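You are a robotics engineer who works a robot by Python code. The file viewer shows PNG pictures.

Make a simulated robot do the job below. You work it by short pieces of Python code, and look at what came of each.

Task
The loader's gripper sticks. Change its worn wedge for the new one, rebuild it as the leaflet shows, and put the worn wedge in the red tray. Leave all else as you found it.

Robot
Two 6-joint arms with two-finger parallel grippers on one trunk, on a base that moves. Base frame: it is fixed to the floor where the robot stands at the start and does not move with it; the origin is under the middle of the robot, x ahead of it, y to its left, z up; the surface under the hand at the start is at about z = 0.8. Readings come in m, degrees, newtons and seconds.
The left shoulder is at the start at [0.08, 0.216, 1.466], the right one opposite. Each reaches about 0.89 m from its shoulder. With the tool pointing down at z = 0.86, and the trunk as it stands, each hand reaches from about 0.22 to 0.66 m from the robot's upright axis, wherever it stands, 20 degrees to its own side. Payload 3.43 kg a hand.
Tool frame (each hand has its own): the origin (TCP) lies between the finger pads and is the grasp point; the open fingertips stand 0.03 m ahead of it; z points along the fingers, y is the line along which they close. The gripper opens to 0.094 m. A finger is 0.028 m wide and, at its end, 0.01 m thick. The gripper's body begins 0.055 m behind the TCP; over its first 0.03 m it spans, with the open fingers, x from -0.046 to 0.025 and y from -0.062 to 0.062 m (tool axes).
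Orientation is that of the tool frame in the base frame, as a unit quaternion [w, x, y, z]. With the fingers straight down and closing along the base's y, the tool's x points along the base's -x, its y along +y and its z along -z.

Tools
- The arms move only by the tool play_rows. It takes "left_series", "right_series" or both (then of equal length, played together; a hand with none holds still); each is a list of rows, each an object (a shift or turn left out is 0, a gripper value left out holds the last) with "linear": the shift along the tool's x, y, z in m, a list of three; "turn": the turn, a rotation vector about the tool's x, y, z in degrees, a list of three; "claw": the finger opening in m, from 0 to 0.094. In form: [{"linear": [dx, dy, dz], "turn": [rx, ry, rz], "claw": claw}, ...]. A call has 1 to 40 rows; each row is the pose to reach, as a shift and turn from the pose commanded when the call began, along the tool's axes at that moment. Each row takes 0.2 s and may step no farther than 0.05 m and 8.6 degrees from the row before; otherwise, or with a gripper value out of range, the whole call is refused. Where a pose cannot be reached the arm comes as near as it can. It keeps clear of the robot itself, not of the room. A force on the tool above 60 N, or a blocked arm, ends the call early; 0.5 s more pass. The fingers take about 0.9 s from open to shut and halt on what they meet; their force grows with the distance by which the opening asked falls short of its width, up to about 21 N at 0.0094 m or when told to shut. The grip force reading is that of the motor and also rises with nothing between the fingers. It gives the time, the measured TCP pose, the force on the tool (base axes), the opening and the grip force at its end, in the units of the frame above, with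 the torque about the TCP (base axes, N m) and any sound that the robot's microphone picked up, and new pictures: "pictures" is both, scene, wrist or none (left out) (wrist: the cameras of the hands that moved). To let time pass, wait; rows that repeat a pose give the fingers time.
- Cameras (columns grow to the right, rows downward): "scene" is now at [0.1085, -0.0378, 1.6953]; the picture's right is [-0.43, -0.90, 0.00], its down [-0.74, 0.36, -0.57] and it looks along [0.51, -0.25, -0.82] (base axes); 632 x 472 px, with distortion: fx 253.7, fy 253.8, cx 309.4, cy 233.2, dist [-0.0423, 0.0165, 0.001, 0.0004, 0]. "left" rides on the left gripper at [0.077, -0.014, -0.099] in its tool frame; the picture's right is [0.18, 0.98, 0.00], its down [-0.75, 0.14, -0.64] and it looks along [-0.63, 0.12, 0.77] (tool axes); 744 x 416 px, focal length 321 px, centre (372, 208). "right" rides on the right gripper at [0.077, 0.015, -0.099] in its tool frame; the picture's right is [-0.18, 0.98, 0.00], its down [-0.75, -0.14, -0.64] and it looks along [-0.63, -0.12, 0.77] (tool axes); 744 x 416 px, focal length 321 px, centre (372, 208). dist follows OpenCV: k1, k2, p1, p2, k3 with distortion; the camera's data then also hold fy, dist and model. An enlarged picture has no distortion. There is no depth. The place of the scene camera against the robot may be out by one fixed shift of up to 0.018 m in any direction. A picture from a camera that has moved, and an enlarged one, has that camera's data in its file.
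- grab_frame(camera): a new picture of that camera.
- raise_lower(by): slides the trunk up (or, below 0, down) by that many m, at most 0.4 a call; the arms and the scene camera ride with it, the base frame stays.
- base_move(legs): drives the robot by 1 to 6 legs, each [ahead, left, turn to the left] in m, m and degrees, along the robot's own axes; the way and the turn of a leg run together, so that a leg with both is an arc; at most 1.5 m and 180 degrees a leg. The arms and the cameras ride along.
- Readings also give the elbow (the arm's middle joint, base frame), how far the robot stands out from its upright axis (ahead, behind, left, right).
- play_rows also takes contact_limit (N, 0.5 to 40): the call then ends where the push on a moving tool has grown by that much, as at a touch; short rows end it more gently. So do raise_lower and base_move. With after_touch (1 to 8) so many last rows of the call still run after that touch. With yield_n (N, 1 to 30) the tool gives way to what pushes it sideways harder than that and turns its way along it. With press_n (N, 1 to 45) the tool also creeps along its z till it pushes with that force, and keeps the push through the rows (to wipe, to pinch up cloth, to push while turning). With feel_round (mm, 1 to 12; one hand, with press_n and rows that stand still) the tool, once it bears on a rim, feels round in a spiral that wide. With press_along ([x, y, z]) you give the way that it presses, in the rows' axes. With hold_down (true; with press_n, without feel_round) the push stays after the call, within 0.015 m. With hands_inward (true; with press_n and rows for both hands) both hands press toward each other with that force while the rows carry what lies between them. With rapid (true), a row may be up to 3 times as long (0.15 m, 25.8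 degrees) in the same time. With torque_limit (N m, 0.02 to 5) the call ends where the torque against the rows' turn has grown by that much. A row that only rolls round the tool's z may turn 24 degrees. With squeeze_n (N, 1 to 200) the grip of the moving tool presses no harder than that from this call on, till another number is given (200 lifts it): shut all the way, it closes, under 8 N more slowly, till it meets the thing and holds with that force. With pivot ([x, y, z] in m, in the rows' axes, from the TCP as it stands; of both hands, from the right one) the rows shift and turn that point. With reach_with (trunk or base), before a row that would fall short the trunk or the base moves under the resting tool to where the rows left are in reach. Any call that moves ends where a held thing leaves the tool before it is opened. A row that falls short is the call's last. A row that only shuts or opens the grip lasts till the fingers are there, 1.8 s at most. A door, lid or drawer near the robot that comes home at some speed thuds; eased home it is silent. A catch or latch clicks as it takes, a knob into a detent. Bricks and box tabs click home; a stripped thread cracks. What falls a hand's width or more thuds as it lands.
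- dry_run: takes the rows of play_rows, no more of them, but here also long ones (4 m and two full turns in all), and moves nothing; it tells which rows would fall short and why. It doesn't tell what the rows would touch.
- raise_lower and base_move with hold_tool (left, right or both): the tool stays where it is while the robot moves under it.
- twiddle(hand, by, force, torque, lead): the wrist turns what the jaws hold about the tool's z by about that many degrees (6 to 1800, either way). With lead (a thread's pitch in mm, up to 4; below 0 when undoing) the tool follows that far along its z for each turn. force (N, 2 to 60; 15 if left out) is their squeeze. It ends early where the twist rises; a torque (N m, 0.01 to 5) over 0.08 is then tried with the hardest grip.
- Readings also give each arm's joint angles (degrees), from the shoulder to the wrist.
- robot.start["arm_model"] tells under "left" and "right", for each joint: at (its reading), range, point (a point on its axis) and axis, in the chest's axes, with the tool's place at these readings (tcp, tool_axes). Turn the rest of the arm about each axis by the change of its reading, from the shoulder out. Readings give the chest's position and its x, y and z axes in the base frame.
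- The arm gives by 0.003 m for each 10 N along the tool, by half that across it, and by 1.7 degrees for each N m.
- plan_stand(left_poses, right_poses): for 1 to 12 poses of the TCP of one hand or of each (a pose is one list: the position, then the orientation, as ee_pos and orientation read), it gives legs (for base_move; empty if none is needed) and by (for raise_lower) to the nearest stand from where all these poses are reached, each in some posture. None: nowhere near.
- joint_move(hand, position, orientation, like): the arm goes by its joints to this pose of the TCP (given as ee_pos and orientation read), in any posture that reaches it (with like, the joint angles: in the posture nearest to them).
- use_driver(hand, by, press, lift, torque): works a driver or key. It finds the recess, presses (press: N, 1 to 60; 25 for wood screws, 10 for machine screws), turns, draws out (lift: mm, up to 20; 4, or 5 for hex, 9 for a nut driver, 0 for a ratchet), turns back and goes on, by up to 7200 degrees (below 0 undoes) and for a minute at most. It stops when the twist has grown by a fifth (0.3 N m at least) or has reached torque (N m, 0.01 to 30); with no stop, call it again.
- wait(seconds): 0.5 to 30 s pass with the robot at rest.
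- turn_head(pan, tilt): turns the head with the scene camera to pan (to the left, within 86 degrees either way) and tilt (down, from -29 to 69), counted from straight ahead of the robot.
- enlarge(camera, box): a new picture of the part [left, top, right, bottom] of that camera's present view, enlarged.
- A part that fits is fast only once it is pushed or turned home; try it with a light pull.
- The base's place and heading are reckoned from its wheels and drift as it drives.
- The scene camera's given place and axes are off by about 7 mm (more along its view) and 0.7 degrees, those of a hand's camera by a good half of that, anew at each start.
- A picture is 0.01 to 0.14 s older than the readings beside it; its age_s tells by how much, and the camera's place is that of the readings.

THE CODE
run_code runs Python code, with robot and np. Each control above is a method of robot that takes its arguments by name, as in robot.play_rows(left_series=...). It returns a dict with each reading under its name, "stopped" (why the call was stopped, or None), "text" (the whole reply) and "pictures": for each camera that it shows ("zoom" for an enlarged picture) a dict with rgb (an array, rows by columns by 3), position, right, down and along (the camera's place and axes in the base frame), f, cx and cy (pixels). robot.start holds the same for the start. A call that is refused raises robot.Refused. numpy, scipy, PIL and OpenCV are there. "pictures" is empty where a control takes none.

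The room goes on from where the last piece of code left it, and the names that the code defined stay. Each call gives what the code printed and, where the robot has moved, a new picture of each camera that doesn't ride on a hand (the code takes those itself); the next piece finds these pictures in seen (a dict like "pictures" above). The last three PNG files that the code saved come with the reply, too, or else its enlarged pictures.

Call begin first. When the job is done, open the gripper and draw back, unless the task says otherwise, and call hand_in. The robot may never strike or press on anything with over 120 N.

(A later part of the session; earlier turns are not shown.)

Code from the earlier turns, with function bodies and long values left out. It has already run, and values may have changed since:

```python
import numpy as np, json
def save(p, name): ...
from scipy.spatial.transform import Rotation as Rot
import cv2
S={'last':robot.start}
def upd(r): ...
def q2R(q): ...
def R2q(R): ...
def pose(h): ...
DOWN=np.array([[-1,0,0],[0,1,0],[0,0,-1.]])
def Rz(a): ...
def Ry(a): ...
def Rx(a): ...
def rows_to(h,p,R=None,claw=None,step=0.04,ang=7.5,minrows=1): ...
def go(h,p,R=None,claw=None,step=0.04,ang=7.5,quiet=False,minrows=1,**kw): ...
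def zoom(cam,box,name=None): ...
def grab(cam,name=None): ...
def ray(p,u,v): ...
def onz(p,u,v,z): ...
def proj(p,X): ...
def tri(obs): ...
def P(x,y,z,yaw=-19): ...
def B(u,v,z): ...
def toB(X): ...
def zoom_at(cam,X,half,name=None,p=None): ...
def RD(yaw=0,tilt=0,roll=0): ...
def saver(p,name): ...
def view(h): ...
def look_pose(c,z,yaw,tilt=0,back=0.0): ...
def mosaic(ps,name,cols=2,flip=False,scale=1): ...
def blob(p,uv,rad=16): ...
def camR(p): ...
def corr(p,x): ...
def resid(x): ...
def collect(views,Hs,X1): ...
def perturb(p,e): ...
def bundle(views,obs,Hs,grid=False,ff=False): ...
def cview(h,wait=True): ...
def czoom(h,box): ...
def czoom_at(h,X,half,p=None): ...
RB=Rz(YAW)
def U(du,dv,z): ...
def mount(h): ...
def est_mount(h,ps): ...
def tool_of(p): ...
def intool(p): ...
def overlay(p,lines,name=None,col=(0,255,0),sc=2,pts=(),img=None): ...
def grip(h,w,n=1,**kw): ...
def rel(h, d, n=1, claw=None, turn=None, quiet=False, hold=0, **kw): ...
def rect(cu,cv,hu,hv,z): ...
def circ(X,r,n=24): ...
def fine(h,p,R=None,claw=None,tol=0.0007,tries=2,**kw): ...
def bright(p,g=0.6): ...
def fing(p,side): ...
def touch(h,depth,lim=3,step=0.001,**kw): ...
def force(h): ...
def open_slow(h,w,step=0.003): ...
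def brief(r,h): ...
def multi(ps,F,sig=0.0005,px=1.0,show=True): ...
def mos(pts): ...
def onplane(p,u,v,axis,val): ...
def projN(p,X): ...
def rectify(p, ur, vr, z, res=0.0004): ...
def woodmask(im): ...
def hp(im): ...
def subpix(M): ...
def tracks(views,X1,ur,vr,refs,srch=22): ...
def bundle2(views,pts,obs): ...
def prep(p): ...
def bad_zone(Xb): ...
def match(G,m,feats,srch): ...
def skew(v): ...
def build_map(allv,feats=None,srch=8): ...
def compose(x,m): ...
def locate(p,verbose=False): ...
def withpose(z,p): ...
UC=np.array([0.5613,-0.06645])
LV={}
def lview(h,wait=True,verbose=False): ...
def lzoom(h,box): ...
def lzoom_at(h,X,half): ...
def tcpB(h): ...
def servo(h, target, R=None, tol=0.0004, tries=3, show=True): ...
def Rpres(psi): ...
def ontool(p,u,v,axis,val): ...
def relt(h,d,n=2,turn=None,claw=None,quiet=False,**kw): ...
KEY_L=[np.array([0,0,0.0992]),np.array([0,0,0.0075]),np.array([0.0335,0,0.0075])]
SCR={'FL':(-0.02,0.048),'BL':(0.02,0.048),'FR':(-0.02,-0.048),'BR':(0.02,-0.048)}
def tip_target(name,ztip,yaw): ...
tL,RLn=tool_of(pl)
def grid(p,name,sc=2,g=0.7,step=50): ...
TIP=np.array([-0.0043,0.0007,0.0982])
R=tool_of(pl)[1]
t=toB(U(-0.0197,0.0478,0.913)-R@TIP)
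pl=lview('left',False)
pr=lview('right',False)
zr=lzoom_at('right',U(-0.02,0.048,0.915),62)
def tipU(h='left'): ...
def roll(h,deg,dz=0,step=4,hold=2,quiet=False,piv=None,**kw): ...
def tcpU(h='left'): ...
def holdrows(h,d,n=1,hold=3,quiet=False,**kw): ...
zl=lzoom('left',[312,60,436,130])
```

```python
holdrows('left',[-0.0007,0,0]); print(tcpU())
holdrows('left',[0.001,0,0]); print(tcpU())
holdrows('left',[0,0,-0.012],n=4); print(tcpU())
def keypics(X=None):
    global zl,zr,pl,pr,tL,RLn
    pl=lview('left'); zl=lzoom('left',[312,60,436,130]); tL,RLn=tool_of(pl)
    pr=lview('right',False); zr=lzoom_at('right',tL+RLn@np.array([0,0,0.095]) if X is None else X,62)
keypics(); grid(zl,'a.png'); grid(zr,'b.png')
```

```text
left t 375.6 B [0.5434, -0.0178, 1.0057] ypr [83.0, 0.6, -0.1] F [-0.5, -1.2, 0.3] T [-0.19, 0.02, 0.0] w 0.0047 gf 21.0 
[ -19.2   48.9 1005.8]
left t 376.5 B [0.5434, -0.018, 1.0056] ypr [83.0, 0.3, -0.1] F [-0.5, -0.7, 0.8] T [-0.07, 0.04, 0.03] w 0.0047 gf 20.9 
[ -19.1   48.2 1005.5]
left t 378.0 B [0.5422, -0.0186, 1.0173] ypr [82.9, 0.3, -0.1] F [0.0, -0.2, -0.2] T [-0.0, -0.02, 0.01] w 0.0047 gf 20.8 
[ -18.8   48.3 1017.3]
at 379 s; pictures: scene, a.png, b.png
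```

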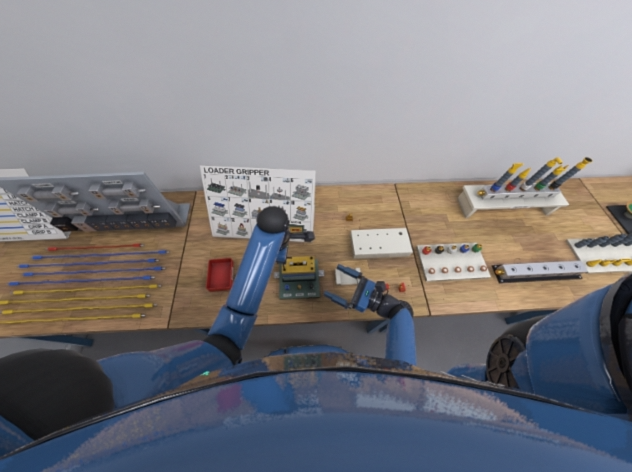

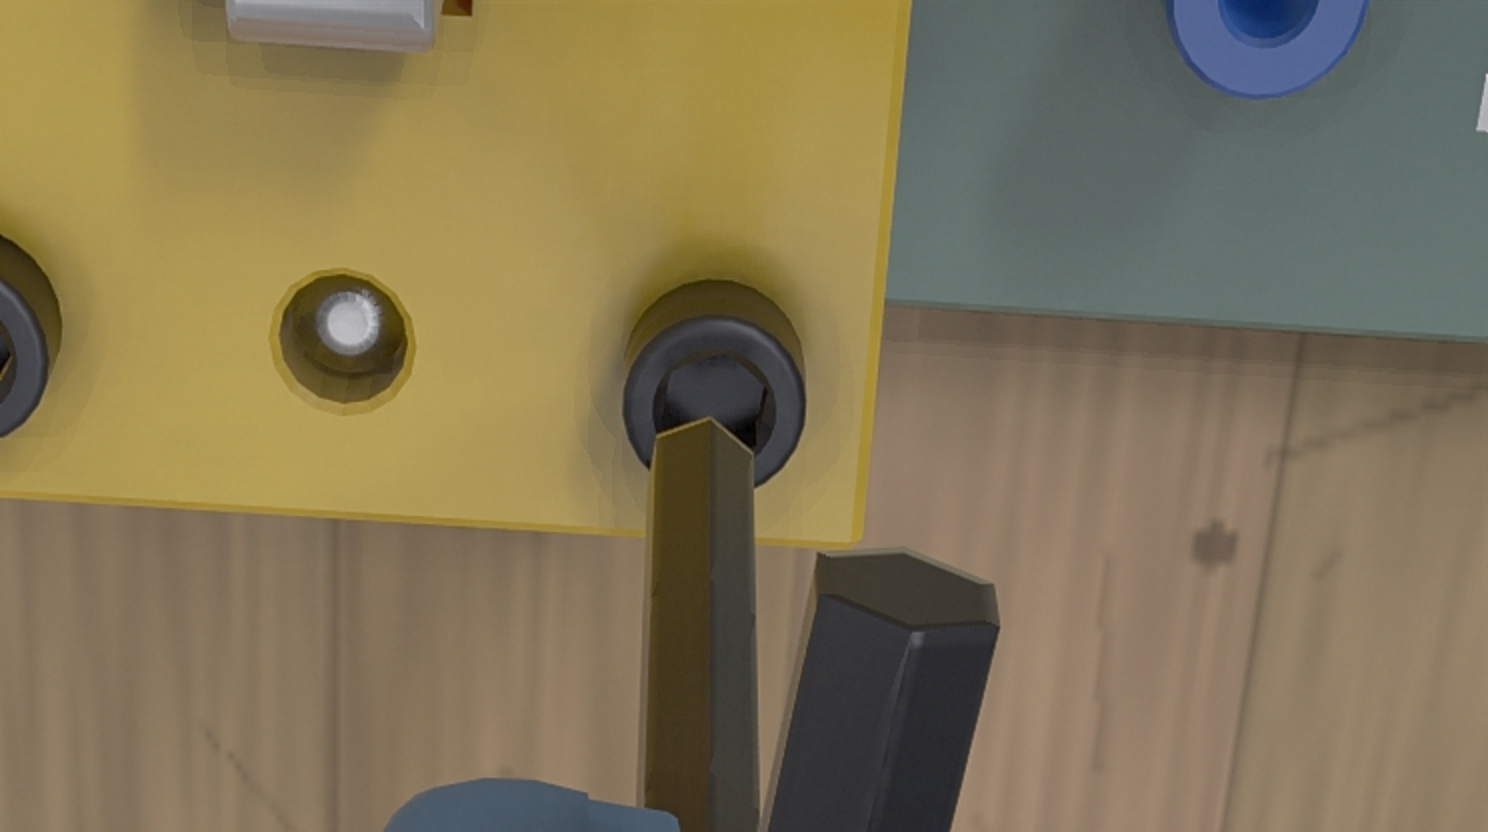

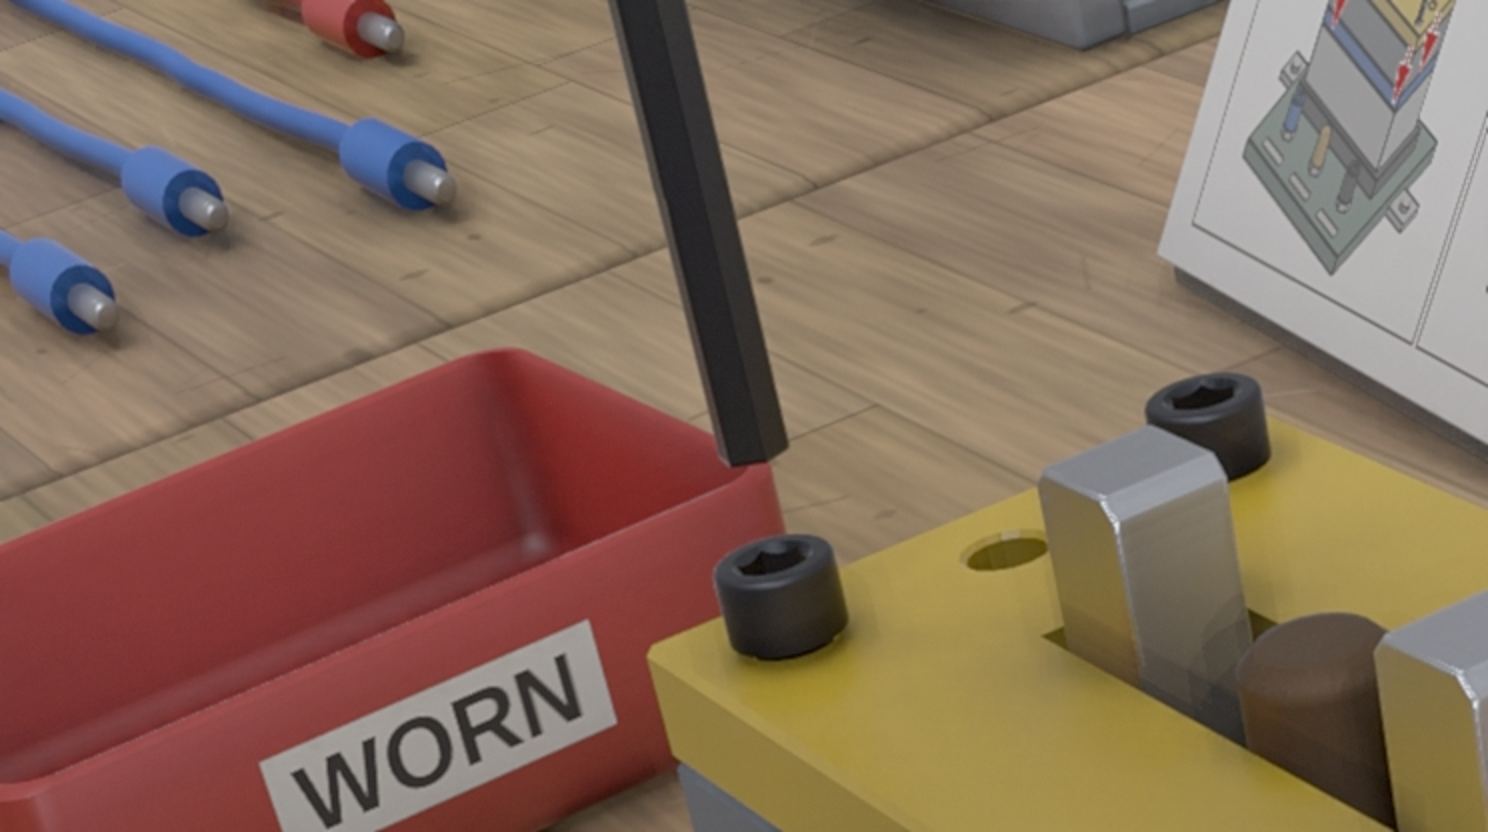

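```python
X,res=tri([(zl,698/2,471/2),(zr,754/2,451/2)]); print(RLn.T@(X-tL),res, ontool(zl,698/2,471/2,2,0.098))
TIP=ontool(zl,698/2,471/2,2,0.098)
def over(name,ztip,yaw,lift=0.928):
    t,R=pose('left'); 
    cur=toB(t+R@TIP)
    if cur[2]<lift-0.002: rel('left',[0,0,lift-cur[2]],n=2,quiet=True)
    t,R=tip_target(name,lift,yaw); go('left',B(*t),R,step=0.02,quiet=True)
    t,R=tip_target(name,ztip+0.004,yaw); servo('left',t,R,tol=0.0005,tries=2,show=False)
    t,R=tip_target(name,ztip,yaw); R=tool_of(LV['left'])[1]; t=toB(U(*SCR[name],ztip)-R@TIP)
    servo('left',t,None,tol=0.0004,tries=4)
over('BR',0.9125,-20)
keypics(U(*SCR['BR'],0.912)); grid(zl,'a.png'); grid(zr,'b.png')
```

```text
[-0.00013505  0.00037441  0.09787516] [0. 0.] [-0.00019539  0.00041536  0.098     ]
locate n 54 E [-0.71  0.71 -0.31] sd [0.04 0.07 0.11] med 0.35
locate n 52 E [ 0.17 -1.59 -0.94] sd [0.04 0.05 0.09] med 0.33
locate n 53 E [ 0.37  0.07 -0.75] sd [0.04 0.05 0.08] med 0.24
left servo at [ 0.5818 -0.114   1.0105] err mm [-0.55 -0.76 -0.03] turn [0. 0. 0.] k 4 n 53
at 391 s; pictures: scene, a.png, b.png
```

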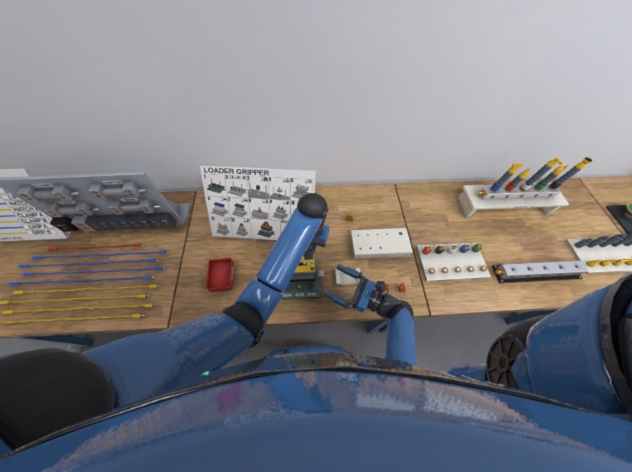

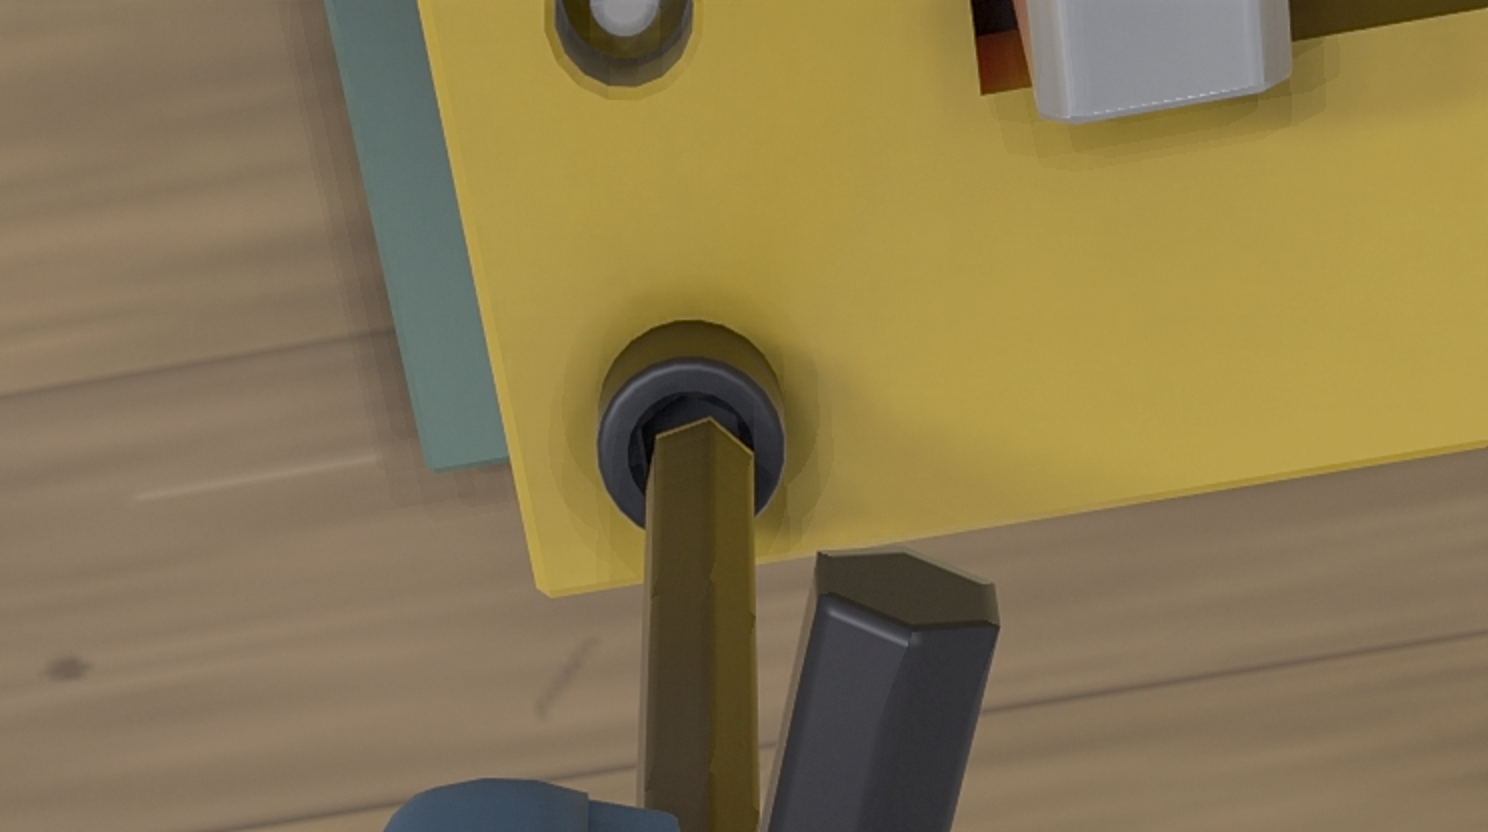

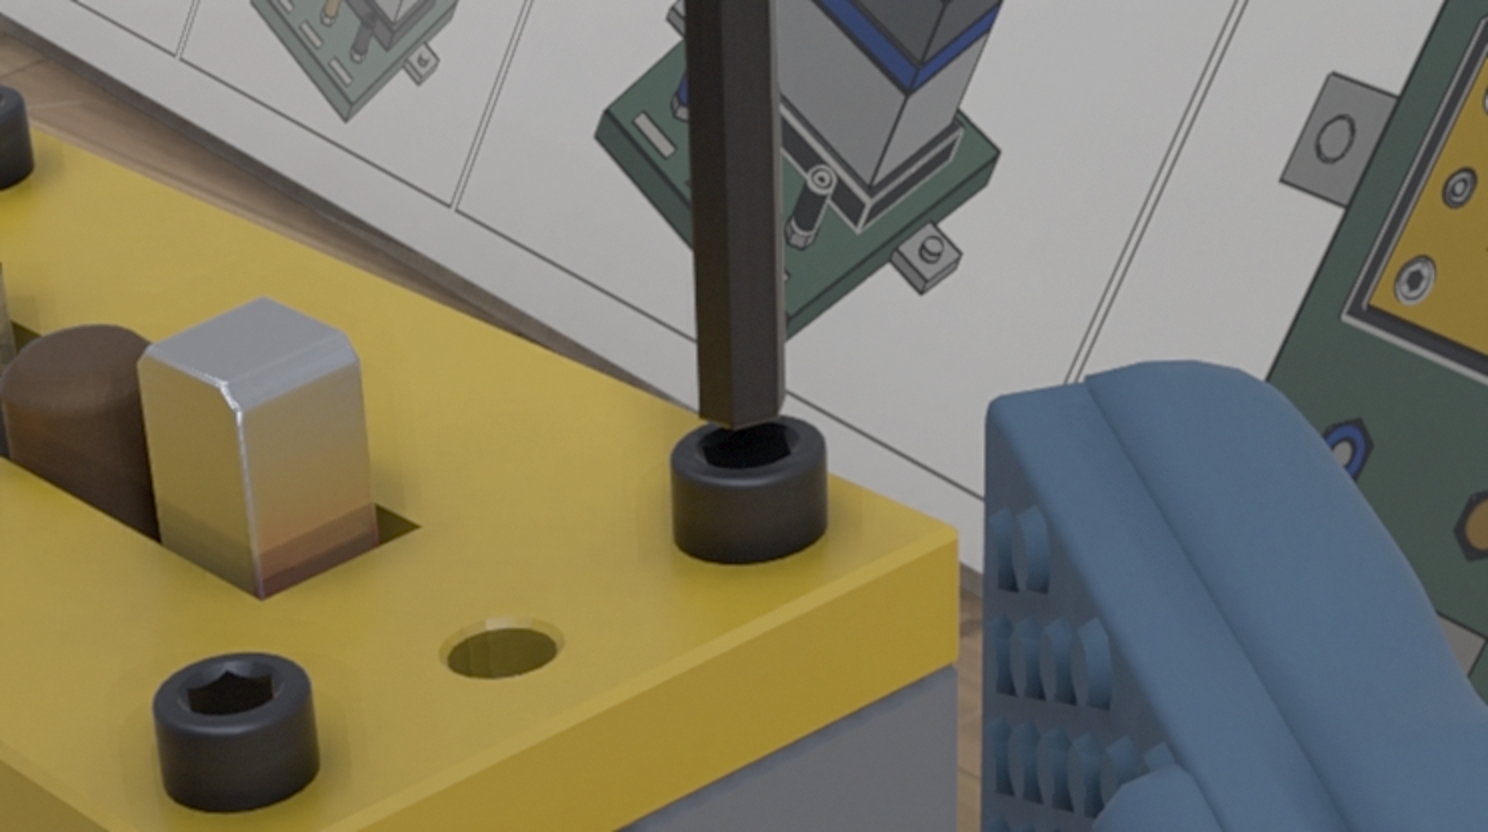

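```python
import builtins
_locate=locate
def locate(p,verbose=False):
    import io,contextlib
    if verbose: return _locate(p,verbose)
    with contextlib.redirect_stdout(io.StringIO()): q=_locate(p)
    if q['nloc']<4: print('(not located)')
    return q
touch('left',0.008,3,step=0.0005); print(tipU())
holdrows('left',[0,0,0.001]); print(tipU())
def logroll(deg,step,dz=0,tmax=0.6):
    for k in range(int(abs(deg)/step)):
        r=roll('left',np.sign(deg)*step,dz,step=step,quiet=True)
        R=RB.T@q2R(r['left_orientation'])@DOWN.T; yaw=Rot.from_matrix(R).as_euler('ZYX',degrees=True)[0]
        T=toB(r['left_ft_torque']); Fm=toB(r['left_mean force'])
        print(round(yaw,1),tipU(),'F',np.round(Fm,1),'T',np.round(T,2),'w',r['left_gripper_width'],r['stopped'] or '',[l for l in r['text'].split('\n') if 'heard' in l])
        if abs(T[2])>tmax or r['stopped']: break
logroll(-48,4)
```

```text
left t 394.2 B [0.5812, -0.1133, 1.0065] ypr [-20.2, 0.2, -0.1] F [0.0, 1.2, 0.2] T [0.04, -0.01, -0.02] w 0.0047 gf 20.8 STOP stopped in row 12 (left hand): the force on the tool changed by as much as was asked; the commanded pose now l
[ 20.1 -47.7 909. ]
left t 395.0 B [0.5811, -0.1133, 1.0065] ypr [-20.2, 0.2, -0.1] F [-0.5, 0.2, 3.0] T [0.02, 0.03, 0.01] w 0.0047 gf 21.1 
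[ 20.2 -47.7 909. ]
-16.2 [ 20.1 -47.9 909.1] F [-0.3 -0.7  3.2] T [0.04 0.   0.  ] w 0.0047  []
-12.2 [ 20.1 -47.8 909. ] F [-0.3 -0.5  2.7] T [-0.05  0.07 -0.01] w 0.0047  []
-7.7 [ 20.2 -48.  909. ] F [-0.2  0.4  2.5] T [0.01 0.04 0.04] w 0.0047  []
-4.2 [ 20.3 -47.8 907.5] F [ 0.  -0.   0.5] T [ 0.   -0.03  0.02] w 0.0047  []
0.2 [ 19.7 -47.8 907.7] F [ 0.4 -0.2  0.1] T [-0.05 -0.05  0.02] w 0.0047  []
3.7 [ 20.1 -47.4 907.8] F [ 0.1 -0.4 -0.6] T [-0.02 -0.02 -0.02] w 0.0047  []
8.1 [ 20.1 -47.6 907.9] F [-0.4  0.  -1.8] T [-0.01 -0.01 -0.01] w 0.0047  []
11.7 [ 20.2 -48.3 907.5] F [-0.3 -0.1 -2.3] T [-0.07  0.05 -0.06] w 0.0047  []
15.7 [ 20.3 -47.9 907.7] F [-0.3 -0.9 -2.6] T [-0.13  0.07 -0.05] w 0.0047  []
19.9 [ 19.9 -47.7 907.8] F [-0.2 -0.8 -2.1] T [-0.08  0.   -0.09] w 0.0047  []
23.9 [ 19.9 -47.7 907.8] F [-0.7 -0.9 -2.2] T [-0.09  0.01 -0.02] w 0.0047  []
28.2 [ 19.9 -47.6 907.2] F [-0.6 -1.4 -2.3] T [-0.16  0.06 -0.06] w 0.0047  []
at 403 s; pictures: scene
```

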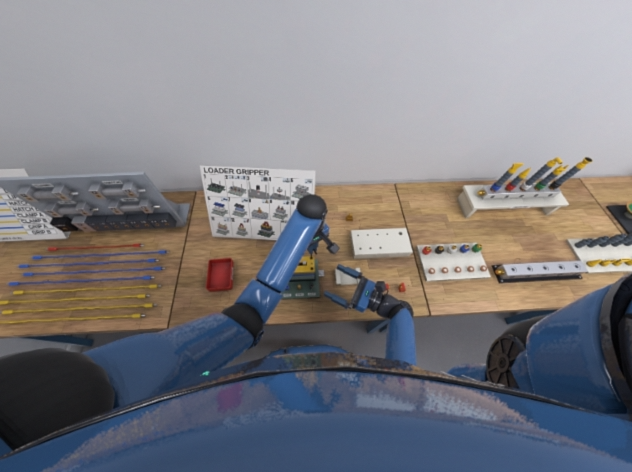

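```python
keypics(U(*SCR['BR'],0.912)); za=zr
logroll(-120,10)
keypics(U(*SCR['BR'],0.912)); mosaic([za,zr,zl],'a.png')
print(S['last']['left_joint angles'])
```

```text
38.1 [ 20.3 -47.8 908.1] F [-0.1 -0.3 -2. ] T [-0.06  0.01  0.  ] w 0.0047  []
48.1 [ 19.8 -47.5 908.3] F [ 0.5 -0.9 -2.3] T [ 0.01 -0.1  -0.03] w 0.0047  []
58.1 [ 19.9 -47.9 907.9] F [ 1.3 -0.1 -1.8] T [-0.02 -0.13  0.  ] w 0.0047  []
67.8 [ 19.8 -47.9 908. ] F [ 0.4 -0.9 -1.6] T [-0.04 -0.09 -0.03] w 0.0047  []
78.0 [ 19.6 -47.8 908.2] F [ 0.9 -1.2  0.3] T [-0.12 -0.04 -0.04] w 0.0047  []
88.1 [ 20.1 -48.1 908. ] F [-0.2 -1.4  1.2] T [-0.16 -0.03 -0.02] w 0.0046  []
98.3 [ 19.8 -48.  908.2] F [ 1.3 -1.5  1.2] T [-0.13 -0.12  0.  ] w 0.0046  []
108.0 [ 20.1 -47.9 908.3] F [ 0.4 -0.8  1. ] T [-0.19 -0.06  0.01] w 0.0046  []
118.1 [ 20.7 -47.6 908.4] F [ 0.1 -1.3  1.2] T [-0.12 -0.03  0.04] w 0.0046  []
128.1 [ 20.1 -47.5 908.3] F [ 0.7 -1.5  0.8] T [-0.16 -0.09 -0.01] w 0.0046  []
138.1 [ 20.4 -47.5 907.9] F [ 0.3 -1.7  0.8] T [-0.11  0.    0.  ] w 0.0046  []
Traceback (most recent call last):
  File "code61", line 3, in <module>
    logroll(-120,10)
    ~~~~~~~^^^^^^^^^
  File "code60", line 16, in logroll
    T=toB(r['left_ft_torque']); Fm=toB(r['left_mean force'])
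                                       ~^^^^^^^^^^^^^^^^^^^
KeyError: 'left_mean force'
at 412 s; pictures: scene, 588_zoom.png, 590_zoom.png
```

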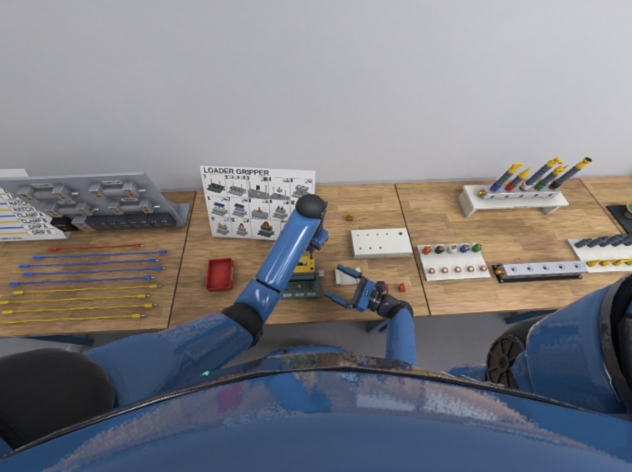

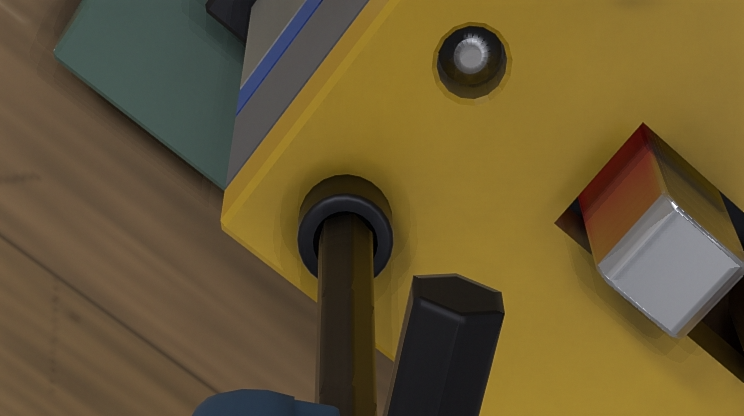

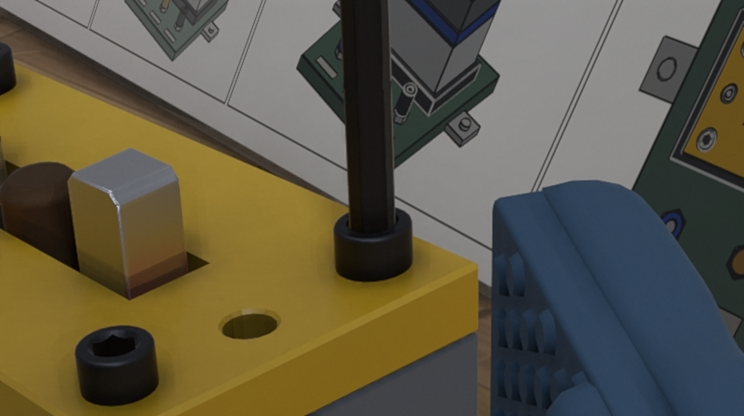

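```python
def yaw_of(h):
    r=S['last']; return r[h+'_joint angles'][6]
def fz(r,h='left'): return toB(r.get(h+'_mean force',r[h+'_wrist_force']))
def heard(r): return [l for l in r['text'].split('\n') if 'heard' in l or 'reach' in l]
def center(name,tol=0.35,tries=2):
    for k in range(tries):
        e=np.array(SCR[name])*1000-tipU()[:2]
        if np.abs(e).max()<tol: break
        rel('left',[e[0]/1000*0.8,e[1]/1000*0.8,0],n=1,hold=1,quiet=True)
def seat(name,sign,log=True):
    # tip is above the head; returns tip height once seated
    center(name)
    r=touch('left',0.010,2.5,step=0.0005,quiet=True); z0=tipU()[2]
    r=holdrows('left',[0,0,0.0009],quiet=True); z1=tipU()[2]
    return z0,z1,fz(r)
print(tipU(),yaw_of('left'))
holdrows('left',[0,0,-0.006],n=2,hold=1)
roll('left',306,step=22); print(tipU(),yaw_of('left'))
print(seat('BR',-1))
keypics(U(*SCR['BR'],0.912)); mosaic([zr,zl],'a.png')
```

```text
[ 20.4 -46.9 908. ] 172.3
left t 413.2 B [0.5836, -0.1097, 1.0115] ypr [140.5, 0.0, 0.3] F [-0.8, 0.4, -0.8] T [0.01, -0.01, -0.01] w 0.0047 gf 21.1 
left t 416.4 B [0.5835, -0.1117, 1.0118] ypr [-165.1, -0.2, -0.1] F [-0.1, -0.2, -0.4] T [-0.0, 0.01, 0.0] w 0.0046 gf 20.8 
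[ 20.7 -46.  914.2] -133.2
(np.float64(909.0), np.float64(909.1), array([-0.06311832, -0.95646018,  0.47      ]))
at 422 s; pictures: scene, a.png
```

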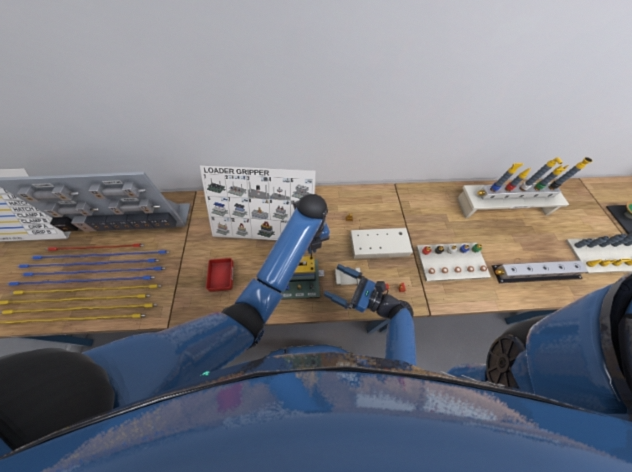

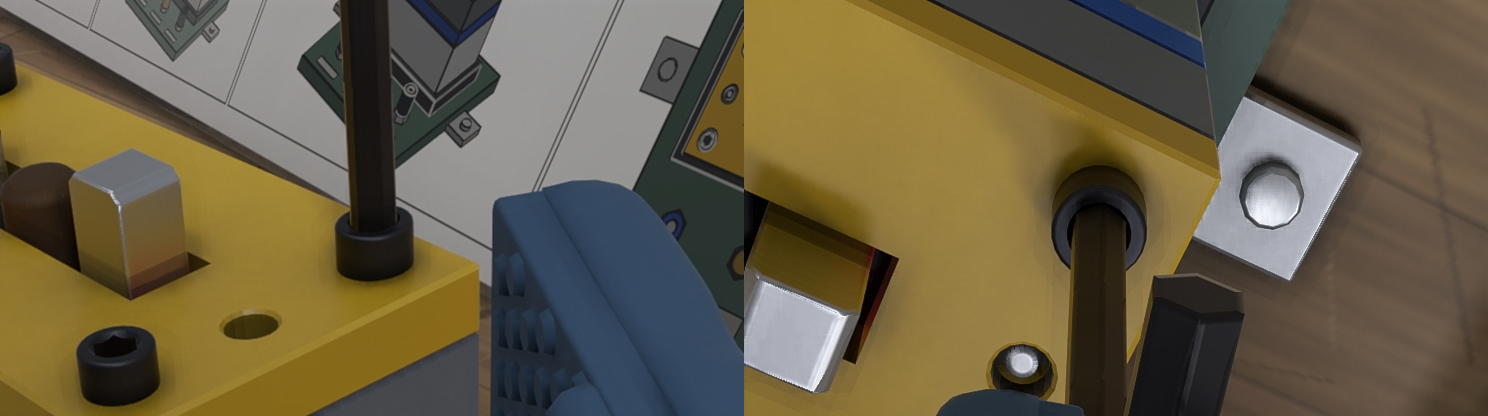

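```python
r=holdrows('left',[0,0,0.001]); print(tipU())
def logroll(deg,step,dz=0,tmax=0.6):
    for k in range(int(round(abs(deg)/step))):
        r=roll('left',np.sign(deg)*step,dz,step=min(step,15),quiet=True)
        T=toB(r['left_ft_torque'])
        print(yaw_of('left'),tipU(),'F',np.round(fz(r),1),'T',np.round(T,2),'w',r['left_gripper_width'],r['stopped'] or '',heard(r))
        if abs(T[2])>tmax or r['stopped']: break
logroll(-30,10)
logroll(-270,45,dz=-0.000125)
keypics(U(*SCR['BR'],0.912)); mosaic([zr,zl],'a.png')
```

```text
left t 422.9 B [0.581, -0.1134, 1.0054] ypr [-165.5, -0.1, 0.0] F [0.4, -1.2, 0.1] T [-0.12, -0.09, 0.01] w 0.0046 gf 20.6 
[ 19.2 -47.3 907.5]
-123.3 [ 19.1 -47.3 907.3] F [-0.5 -1.  -1.4] T [-0.15  0.03 -0.03] w 0.0046  []
-113.2 [ 19.4 -47.8 907.5] F [-0.7 -1.4 -2.3] T [-0.08  0.06 -0.03] w 0.0046  []
-103.1 [ 19.6 -47.8 907.5] F [-0.2 -1.   0.5] T [-0.07  0.01 -0.02] w 0.0046  []
-58.3 [ 20.4 -47.6 907.5] F [-0.3 -1.4  0.6] T [-0.13  0.01 -0.01] w 0.0046  []
-13.4 [ 20.5 -47.3 907.8] F [-0.  -1.4 -1.7] T [-0.09  0.01  0.01] w 0.0046  []
31.8 [ 19.8 -46.7 908. ] F [-0.7 -2.  -1.7] T [-0.15  0.02 -0.01] w 0.0046  []
76.8 [ 19.5 -47.3 908.3] F [-1.  -1.6  0.2] T [-0.16  0.04  0.03] w 0.0046  []
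121.8 [ 19.7 -47.6 908.2] F [ 0.2 -1.8  0.9] T [-0.13 -0.    0.  ] w 0.0046  []
166.9 [ 19.5 -47.3 908.2] F [ 0.4 -0.4  0.9] T [-0.04 -0.    0.  ] w 0.0046  []
at 432 s; pictures: scene, a.png
```

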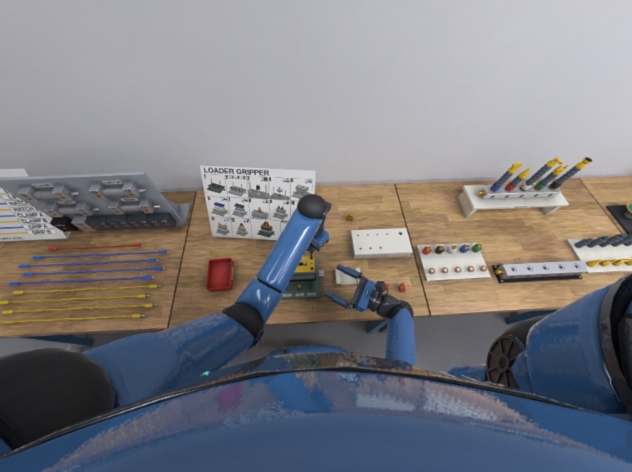

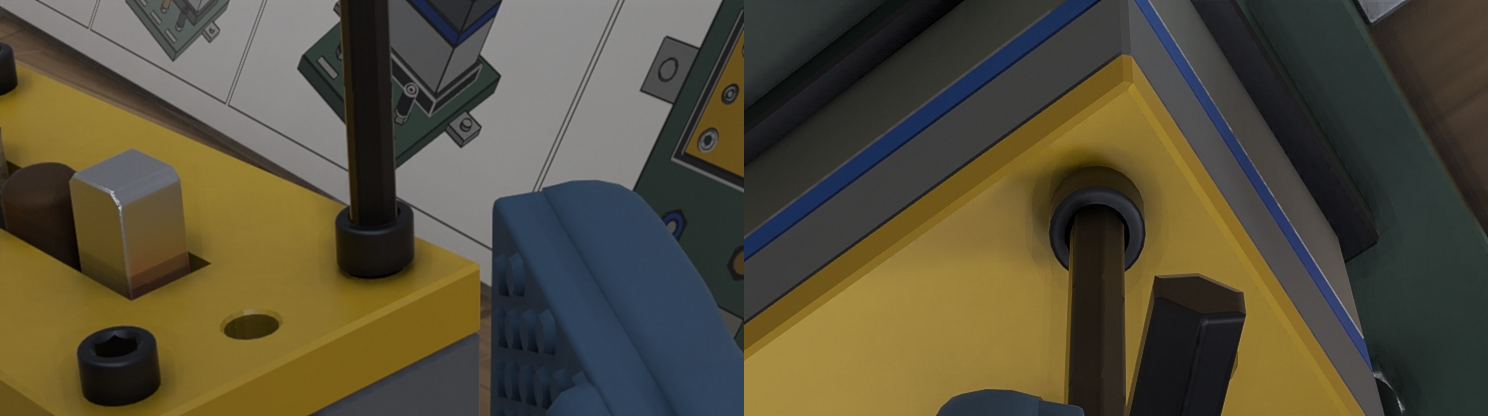

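```python
def head_z(name,zguess,p=None,show=None):
    # height of a screw head's top from the right camera: fit a dark cylinder silhouette
    if p is None:
        lview('right',False); p=lzoom_at('right',U(*SCR[name],zguess),62)
    g=np.asarray(p['rgb']).astype(float); sat=g.max(2)-g.min(2); dark=((g.mean(2)<85)&(sat<22)).astype('f4')
    best=None
    def sil(z,du=0):
        off=np.cross([0,0,1],p['along']); off=off/np.linalg.norm(off)*du
        pts=np.array([proj(p,X+off) for zz in (z-0.0003,z-0.006) for X in circ(U(*SCR[name],zz),0.005)])
        return cv2.convexHull(((pts-0.5)*16).astype('int32'))
    for du in np.arange(-0.0015,0.0016,0.0003):
      for z in np.arange(zguess-0.003,zguess+0.003,0.0001):
        m=np.zeros(dark.shape,'uint8'); cv2.fillConvexPoly(m,sil(z,du),1,shift=4)
        sc_=((dark*2-1)*m).sum()
        if best is None or sc_>best[0]: best=(sc_/1,z,du,m.sum())
    return round(best[1]*1000,1),round(best[2]*1000,1),round(best[0]/best[3],2)
def null_side(n=2):
    for k in range(n):
        r=upd(robot.wait(seconds=0.5)); T=toB(r['left_ft_torque']); F_=toB(r['left_mean force'])
        Fe=np.array([(F_[0]-T[1]/0.098)/2,(F_[1]+T[0]/0.098)/2,0])
        if np.abs(Fe).max()<0.6: break
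        rel('left',Fe*0.00045,n=1,quiet=True)
def seat(name,ztop,sign):
    # sign -1: undo; returns True if the tip went at least 1.6 mm under the head's top
    center(name)
    d=tipU()[2]/1000-ztop
    touch('left',d+0.0035,2.5,step=0.0005,quiet=True)
    for k in range(14):
        r=holdrows('left',[0,0,0],hold=2,quiet=True); z=tipU()[2]/1000
        if z<ztop-0.0016: break
        if fz(r)[2]<2.0: r=holdrows('left',[0,0,0.0008],hold=2,quiet=True); z=tipU()[2]/1000
        if z<ztop-0.0016: break
        if fz(r)[2]>=1.5: roll('left',sign*7,step=7,hold=1,quiet=True)
    else:
        print('not seated',z,ztop); return False
    r=holdrows('left',[0,0,0],hold=2,quiet=True)
    if fz(r)[2]<0.8: holdrows('left',[0,0,0.0005],hold=1,quiet=True)
    null_side()
    print(' seated depth',round((ztop-z)*1000,1),'tries',k,'j7',yaw_of('left'),end=' | ')
    return True
def out_and_back(j7,up=0.007):
    holdrows('left',[0,0,-up],n=2,hold=1,quiet=True)
    d=yaw_of('left')-j7
    if abs(d)>1: roll('left',d,step=22,hold=1,quiet=True)
HZ={'BR':0.9109,'FL':0.9108,'FR':0.9097,'BL':0.9097}
TURN={'BR':430,'FL':360,'FR':0,'BL':0}
def undo_stroke(name):
    if not seat(name,HZ[name],-1): return False
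    j0=yaw_of('left'); d=166-j0
    r=roll('left',-d,dz=-0.001*d/360,step=15,hold=2,quiet=True,torque_limit=0.5)
    TURN[name]+=yaw_of('left')-j0-8
    print('turned',round(yaw_of('left')-j0),'F',np.round(fz(r),1),r['stopped'] or '',heard(r),end=' | ')
    out_and_back(yaw_of('left')-306)
    hz=head_z(name,HZ[name]+0.0008); print('head',hz,'total',round(TURN[name]))
    HZ[name]=hz[0]/1000
    return True
out_and_back(yaw_of('left')-306)
for n_ in SCR: print(n_,head_z(n_,0.9105))
for k in range(3):
    if not undo_stroke('BR'): break
keypics(U(*SCR['BR'],0.912)); mosaic([zr,zl],'a.png')
```

```text
FL (np.float64(910.9), np.float64(-0.3), np.float64(0.79))
BL (np.float64(910.3), np.float64(-0.6), np.float64(0.33))
FR (np.float64(909.8), np.float64(-0.3), np.float64(0.72))
BR (np.float64(910.9), np.float64(-0.3), np.float64(0.77))
 seated depth 1.7 tries 1 j7 -138.8 | turned 304 F [ 0.6 -0.   0.6]  [] | head (np.float64(911.7), np.float64(-0.3), np.float64(0.81)) total 726
 seated depth 3.0 tries 0 j7 -139.7 | turned 305 F [0.1 0.  0.8]  [] | head (np.float64(912.4), np.float64(-0.3), np.float64(0.8)) total 1024
 seated depth 1.8 tries 3 j7 -133.5 | turned 300 F [ 1.4 -0.1  0.8]  [] | head (np.float64(913.4), np.float64(-0.3), np.float64(0.8)) total 1316
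at 492 s; pictures: scene, a.png
```

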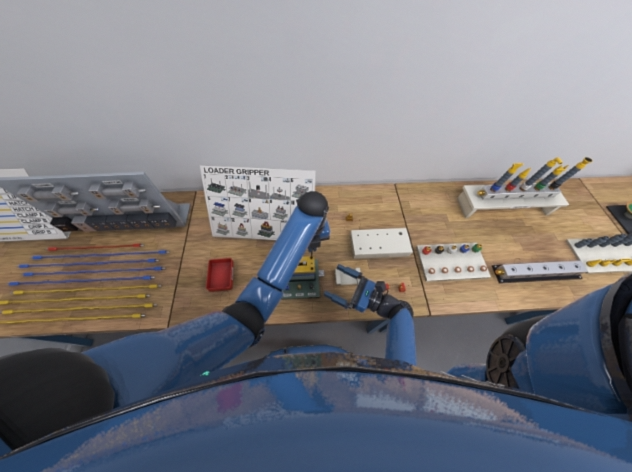

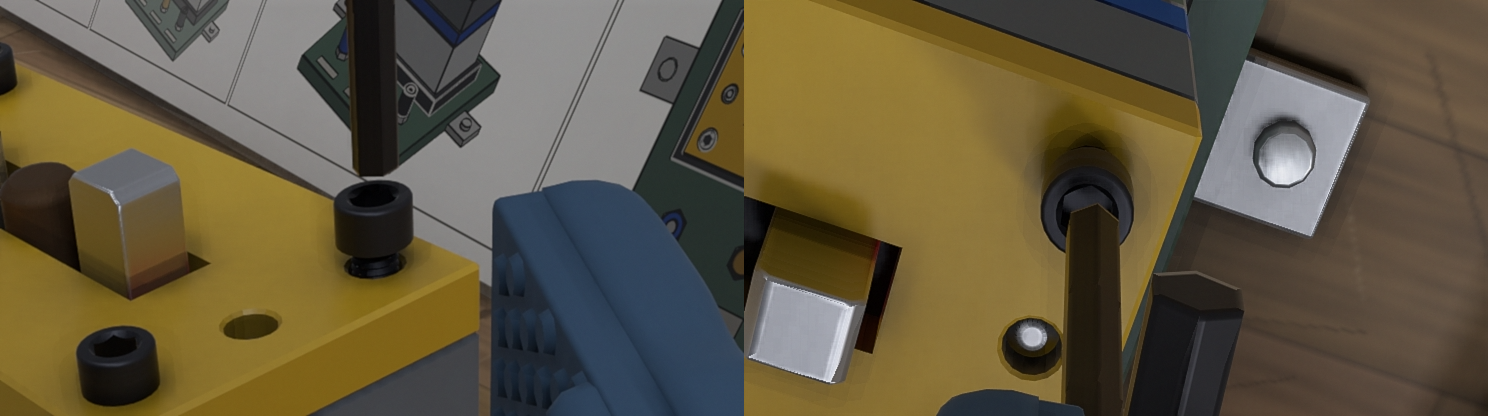

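```python
def undo_all(name,maxn=8):
    for k in range(maxn):
        z0=HZ[name]
        if not undo_stroke(name): return
        if HZ[name]-z0<0.0003 and HZ[name]>0.912: print('stopped rising'); return
undo_all('BR',6)
keypics(U(*SCR['BR'],0.914)); mosaic([zr,zl],'a.png')
```

```text
seated depth 3.0 tries 0 j7 -139.7 | turned 306 F [-0.3 -0.1  0.5]  [] | head (np.float64(913.9), np.float64(-0.0), np.float64(0.81)) total 1613
 seated depth 2.1 tries 2 j7 -139.8 | turned 305 F [-1.1  0.3 -0.2]  [] | head (np.float64(913.7), np.float64(-0.6), np.float64(0.8)) total 1910
stopped rising
at 527 s; pictures: scene, a.png
```

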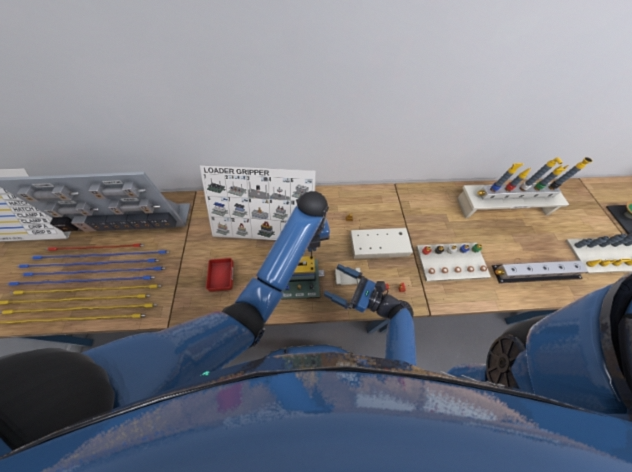

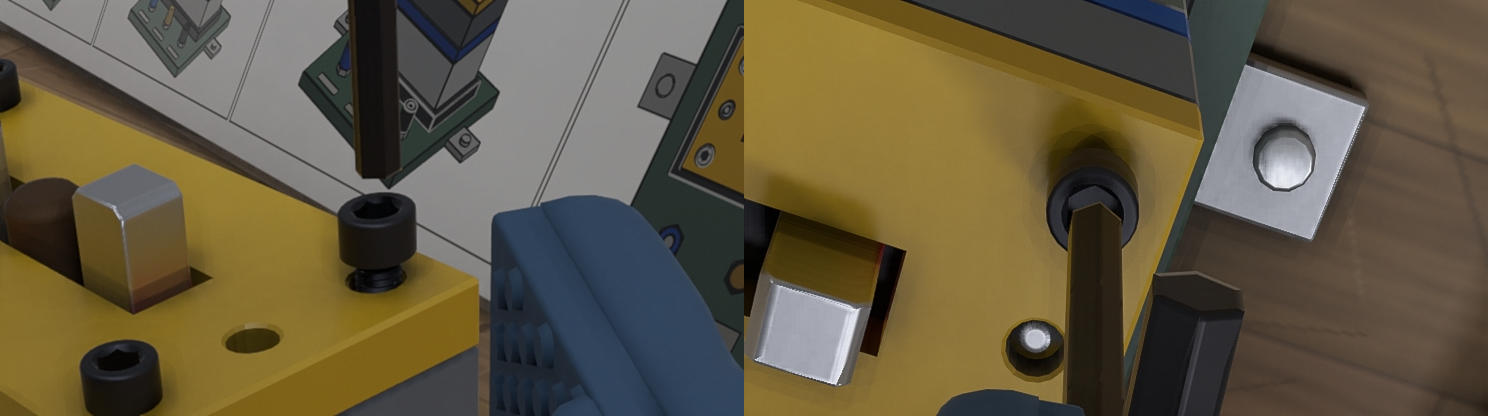

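```python
def yaw_for_j7(j7,name):
    sh=np.array([0.188,0.126]); d=UC+np.array(SCR[name])-sh
    return j7+np.degrees(np.arctan2(d[1],d[0]))
def goto_screw(name,j7=-138):
    yw=yaw_for_j7(j7,name)
    t,R=pose('left'); cur=toB(t+R@TIP)
    rel('left',[0,0,0.926-cur[2]],n=2,quiet=True)
    d=yaw_of('left')-j7
    if abs(d)>60: roll('left',d,step=22,hold=1,quiet=True)
    over(name,HZ[name]+0.003,yw,lift=0.926)
goto_screw('FL'); print(yaw_of('left'))
undo_all('FL',6)
goto_screw('FR')
print(seat('FR',HZ['FR'],-1))
def meanT(n=6):
    return np.mean([toB(upd(robot.wait(seconds=0.5))['left_ft_torque'])[2] for i in range(n)])
lg=[]
for k in range(20):
    roll('left',-3,step=3,hold=0,quiet=True); lg.append((yaw_of('left'),round(meanT(),3)))
print(lg)
```

```text
left servo at [ 0.5413 -0.0188  1.0124] err mm [-0.46  0.38 -0.62] turn [0. 0. 0.] k 4 n 32
-137.1
 seated depth 1.8 tries 1 j7 -137.1 | turned 303 F [ 0.2 -1.1  0.9]  [] | head (np.float64(911.7), np.float64(-0.6), np.float64(0.81)) total 655
 seated depth 2.9 tries 0 j7 -139.6 | turned 306 F [-0.3 -0.1  0.5]  [] | head (np.float64(912.5), np.float64(-0.3), np.float64(0.8)) total 953
not seated 0.9123 0.9125
left servo at [ 0.5413 -0.1133  1.0107] err mm [ 0.28 -0.43  0.  ] turn [0. 0. 0.] k 4 n 53
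 seated depth 1.7 tries 7 j7 -88.3 | True
[(-85.1, np.float64(-0.0)), (-81.9, np.float64(-0.015)), (-78.9, np.float64(-0.015)), (-76.0, np.float64(-0.065)), (-73.0, np.float64(-0.072)), (-70.4, np.float64(-0.088)), (-67.1, np.float64(-0.087)), (-64.3, np.float64(-0.085)), (-60.8, np.float64(-0.088)), (-58.0, np.float64(-0.057)), (-55.1, np.float64(-0.06)), (-52.3, np.float64(-0.068)), (-49.3, np.float64(-0.042)), (-45.9, np.float64(-0.025)), (-43.0, np.float64(-0.045)), (-40.1, np.float64(-0.048)), (-37.1, np.float64(-0.033)), (-34.2, np.float64(-0.015)), (-31.2, np.float64(-0.02)), (-28.1, np.float64(-0.028))]
at 690 s; pictures: scene, 837_zoom.png, 851_zoom.png
```

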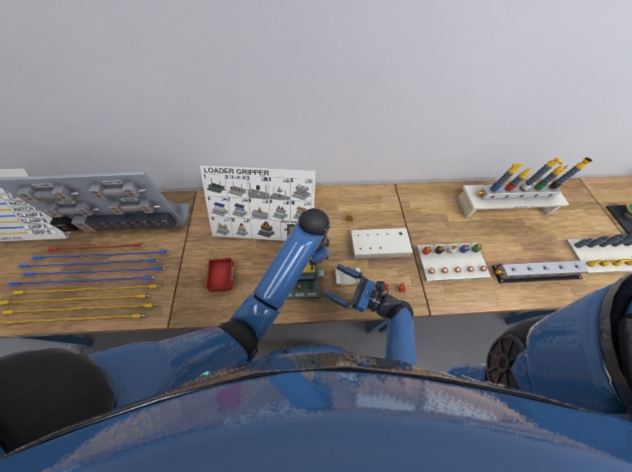

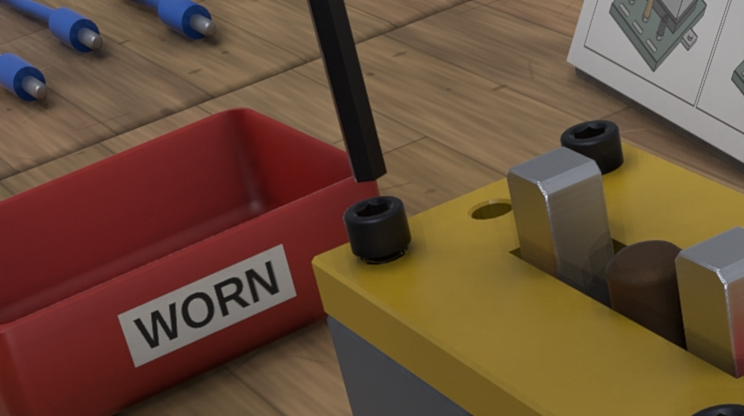

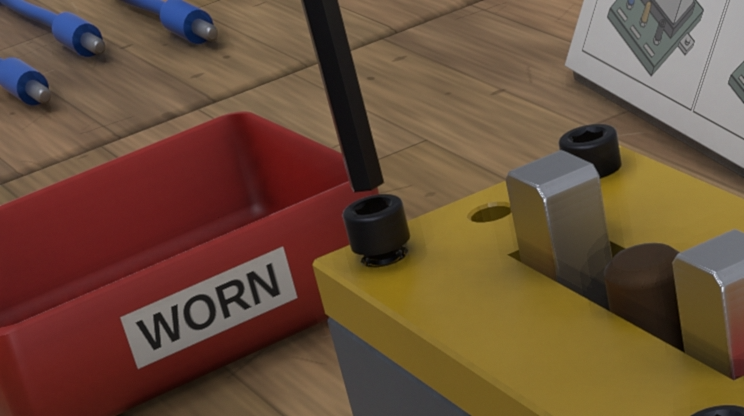

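```python
j0=yaw_of('left'); d=166-j0
r=roll('left',-d,dz=-0.001*d/360,step=15,hold=2,torque_limit=0.5); TURN['FR']=yaw_of('left')+78
out_and_back(yaw_of('left')-306,up=0.009)
HZ['FR']=head_z('FR',0.9105)[0]/1000; print(HZ)
keypics(U(*SCR['FR'],0.914)); grid(zl,'a.png'); grid(zr,'b.png')
```

```text
left t 692.6 B [0.5426, -0.1149, 1.0063] ypr [131.0, -0.1, 0.1] F [0.0, 0.1, 1.2] T [0.02, 0.01, -0.02] w 0.0046 gf 21.3 
{'BR': np.float64(0.9137000000000001), 'FL': np.float64(0.9125), 'FR': np.float64(0.9105), 'BL': 0.9097}
at 697 s; pictures: scene, a.png, b.png
```

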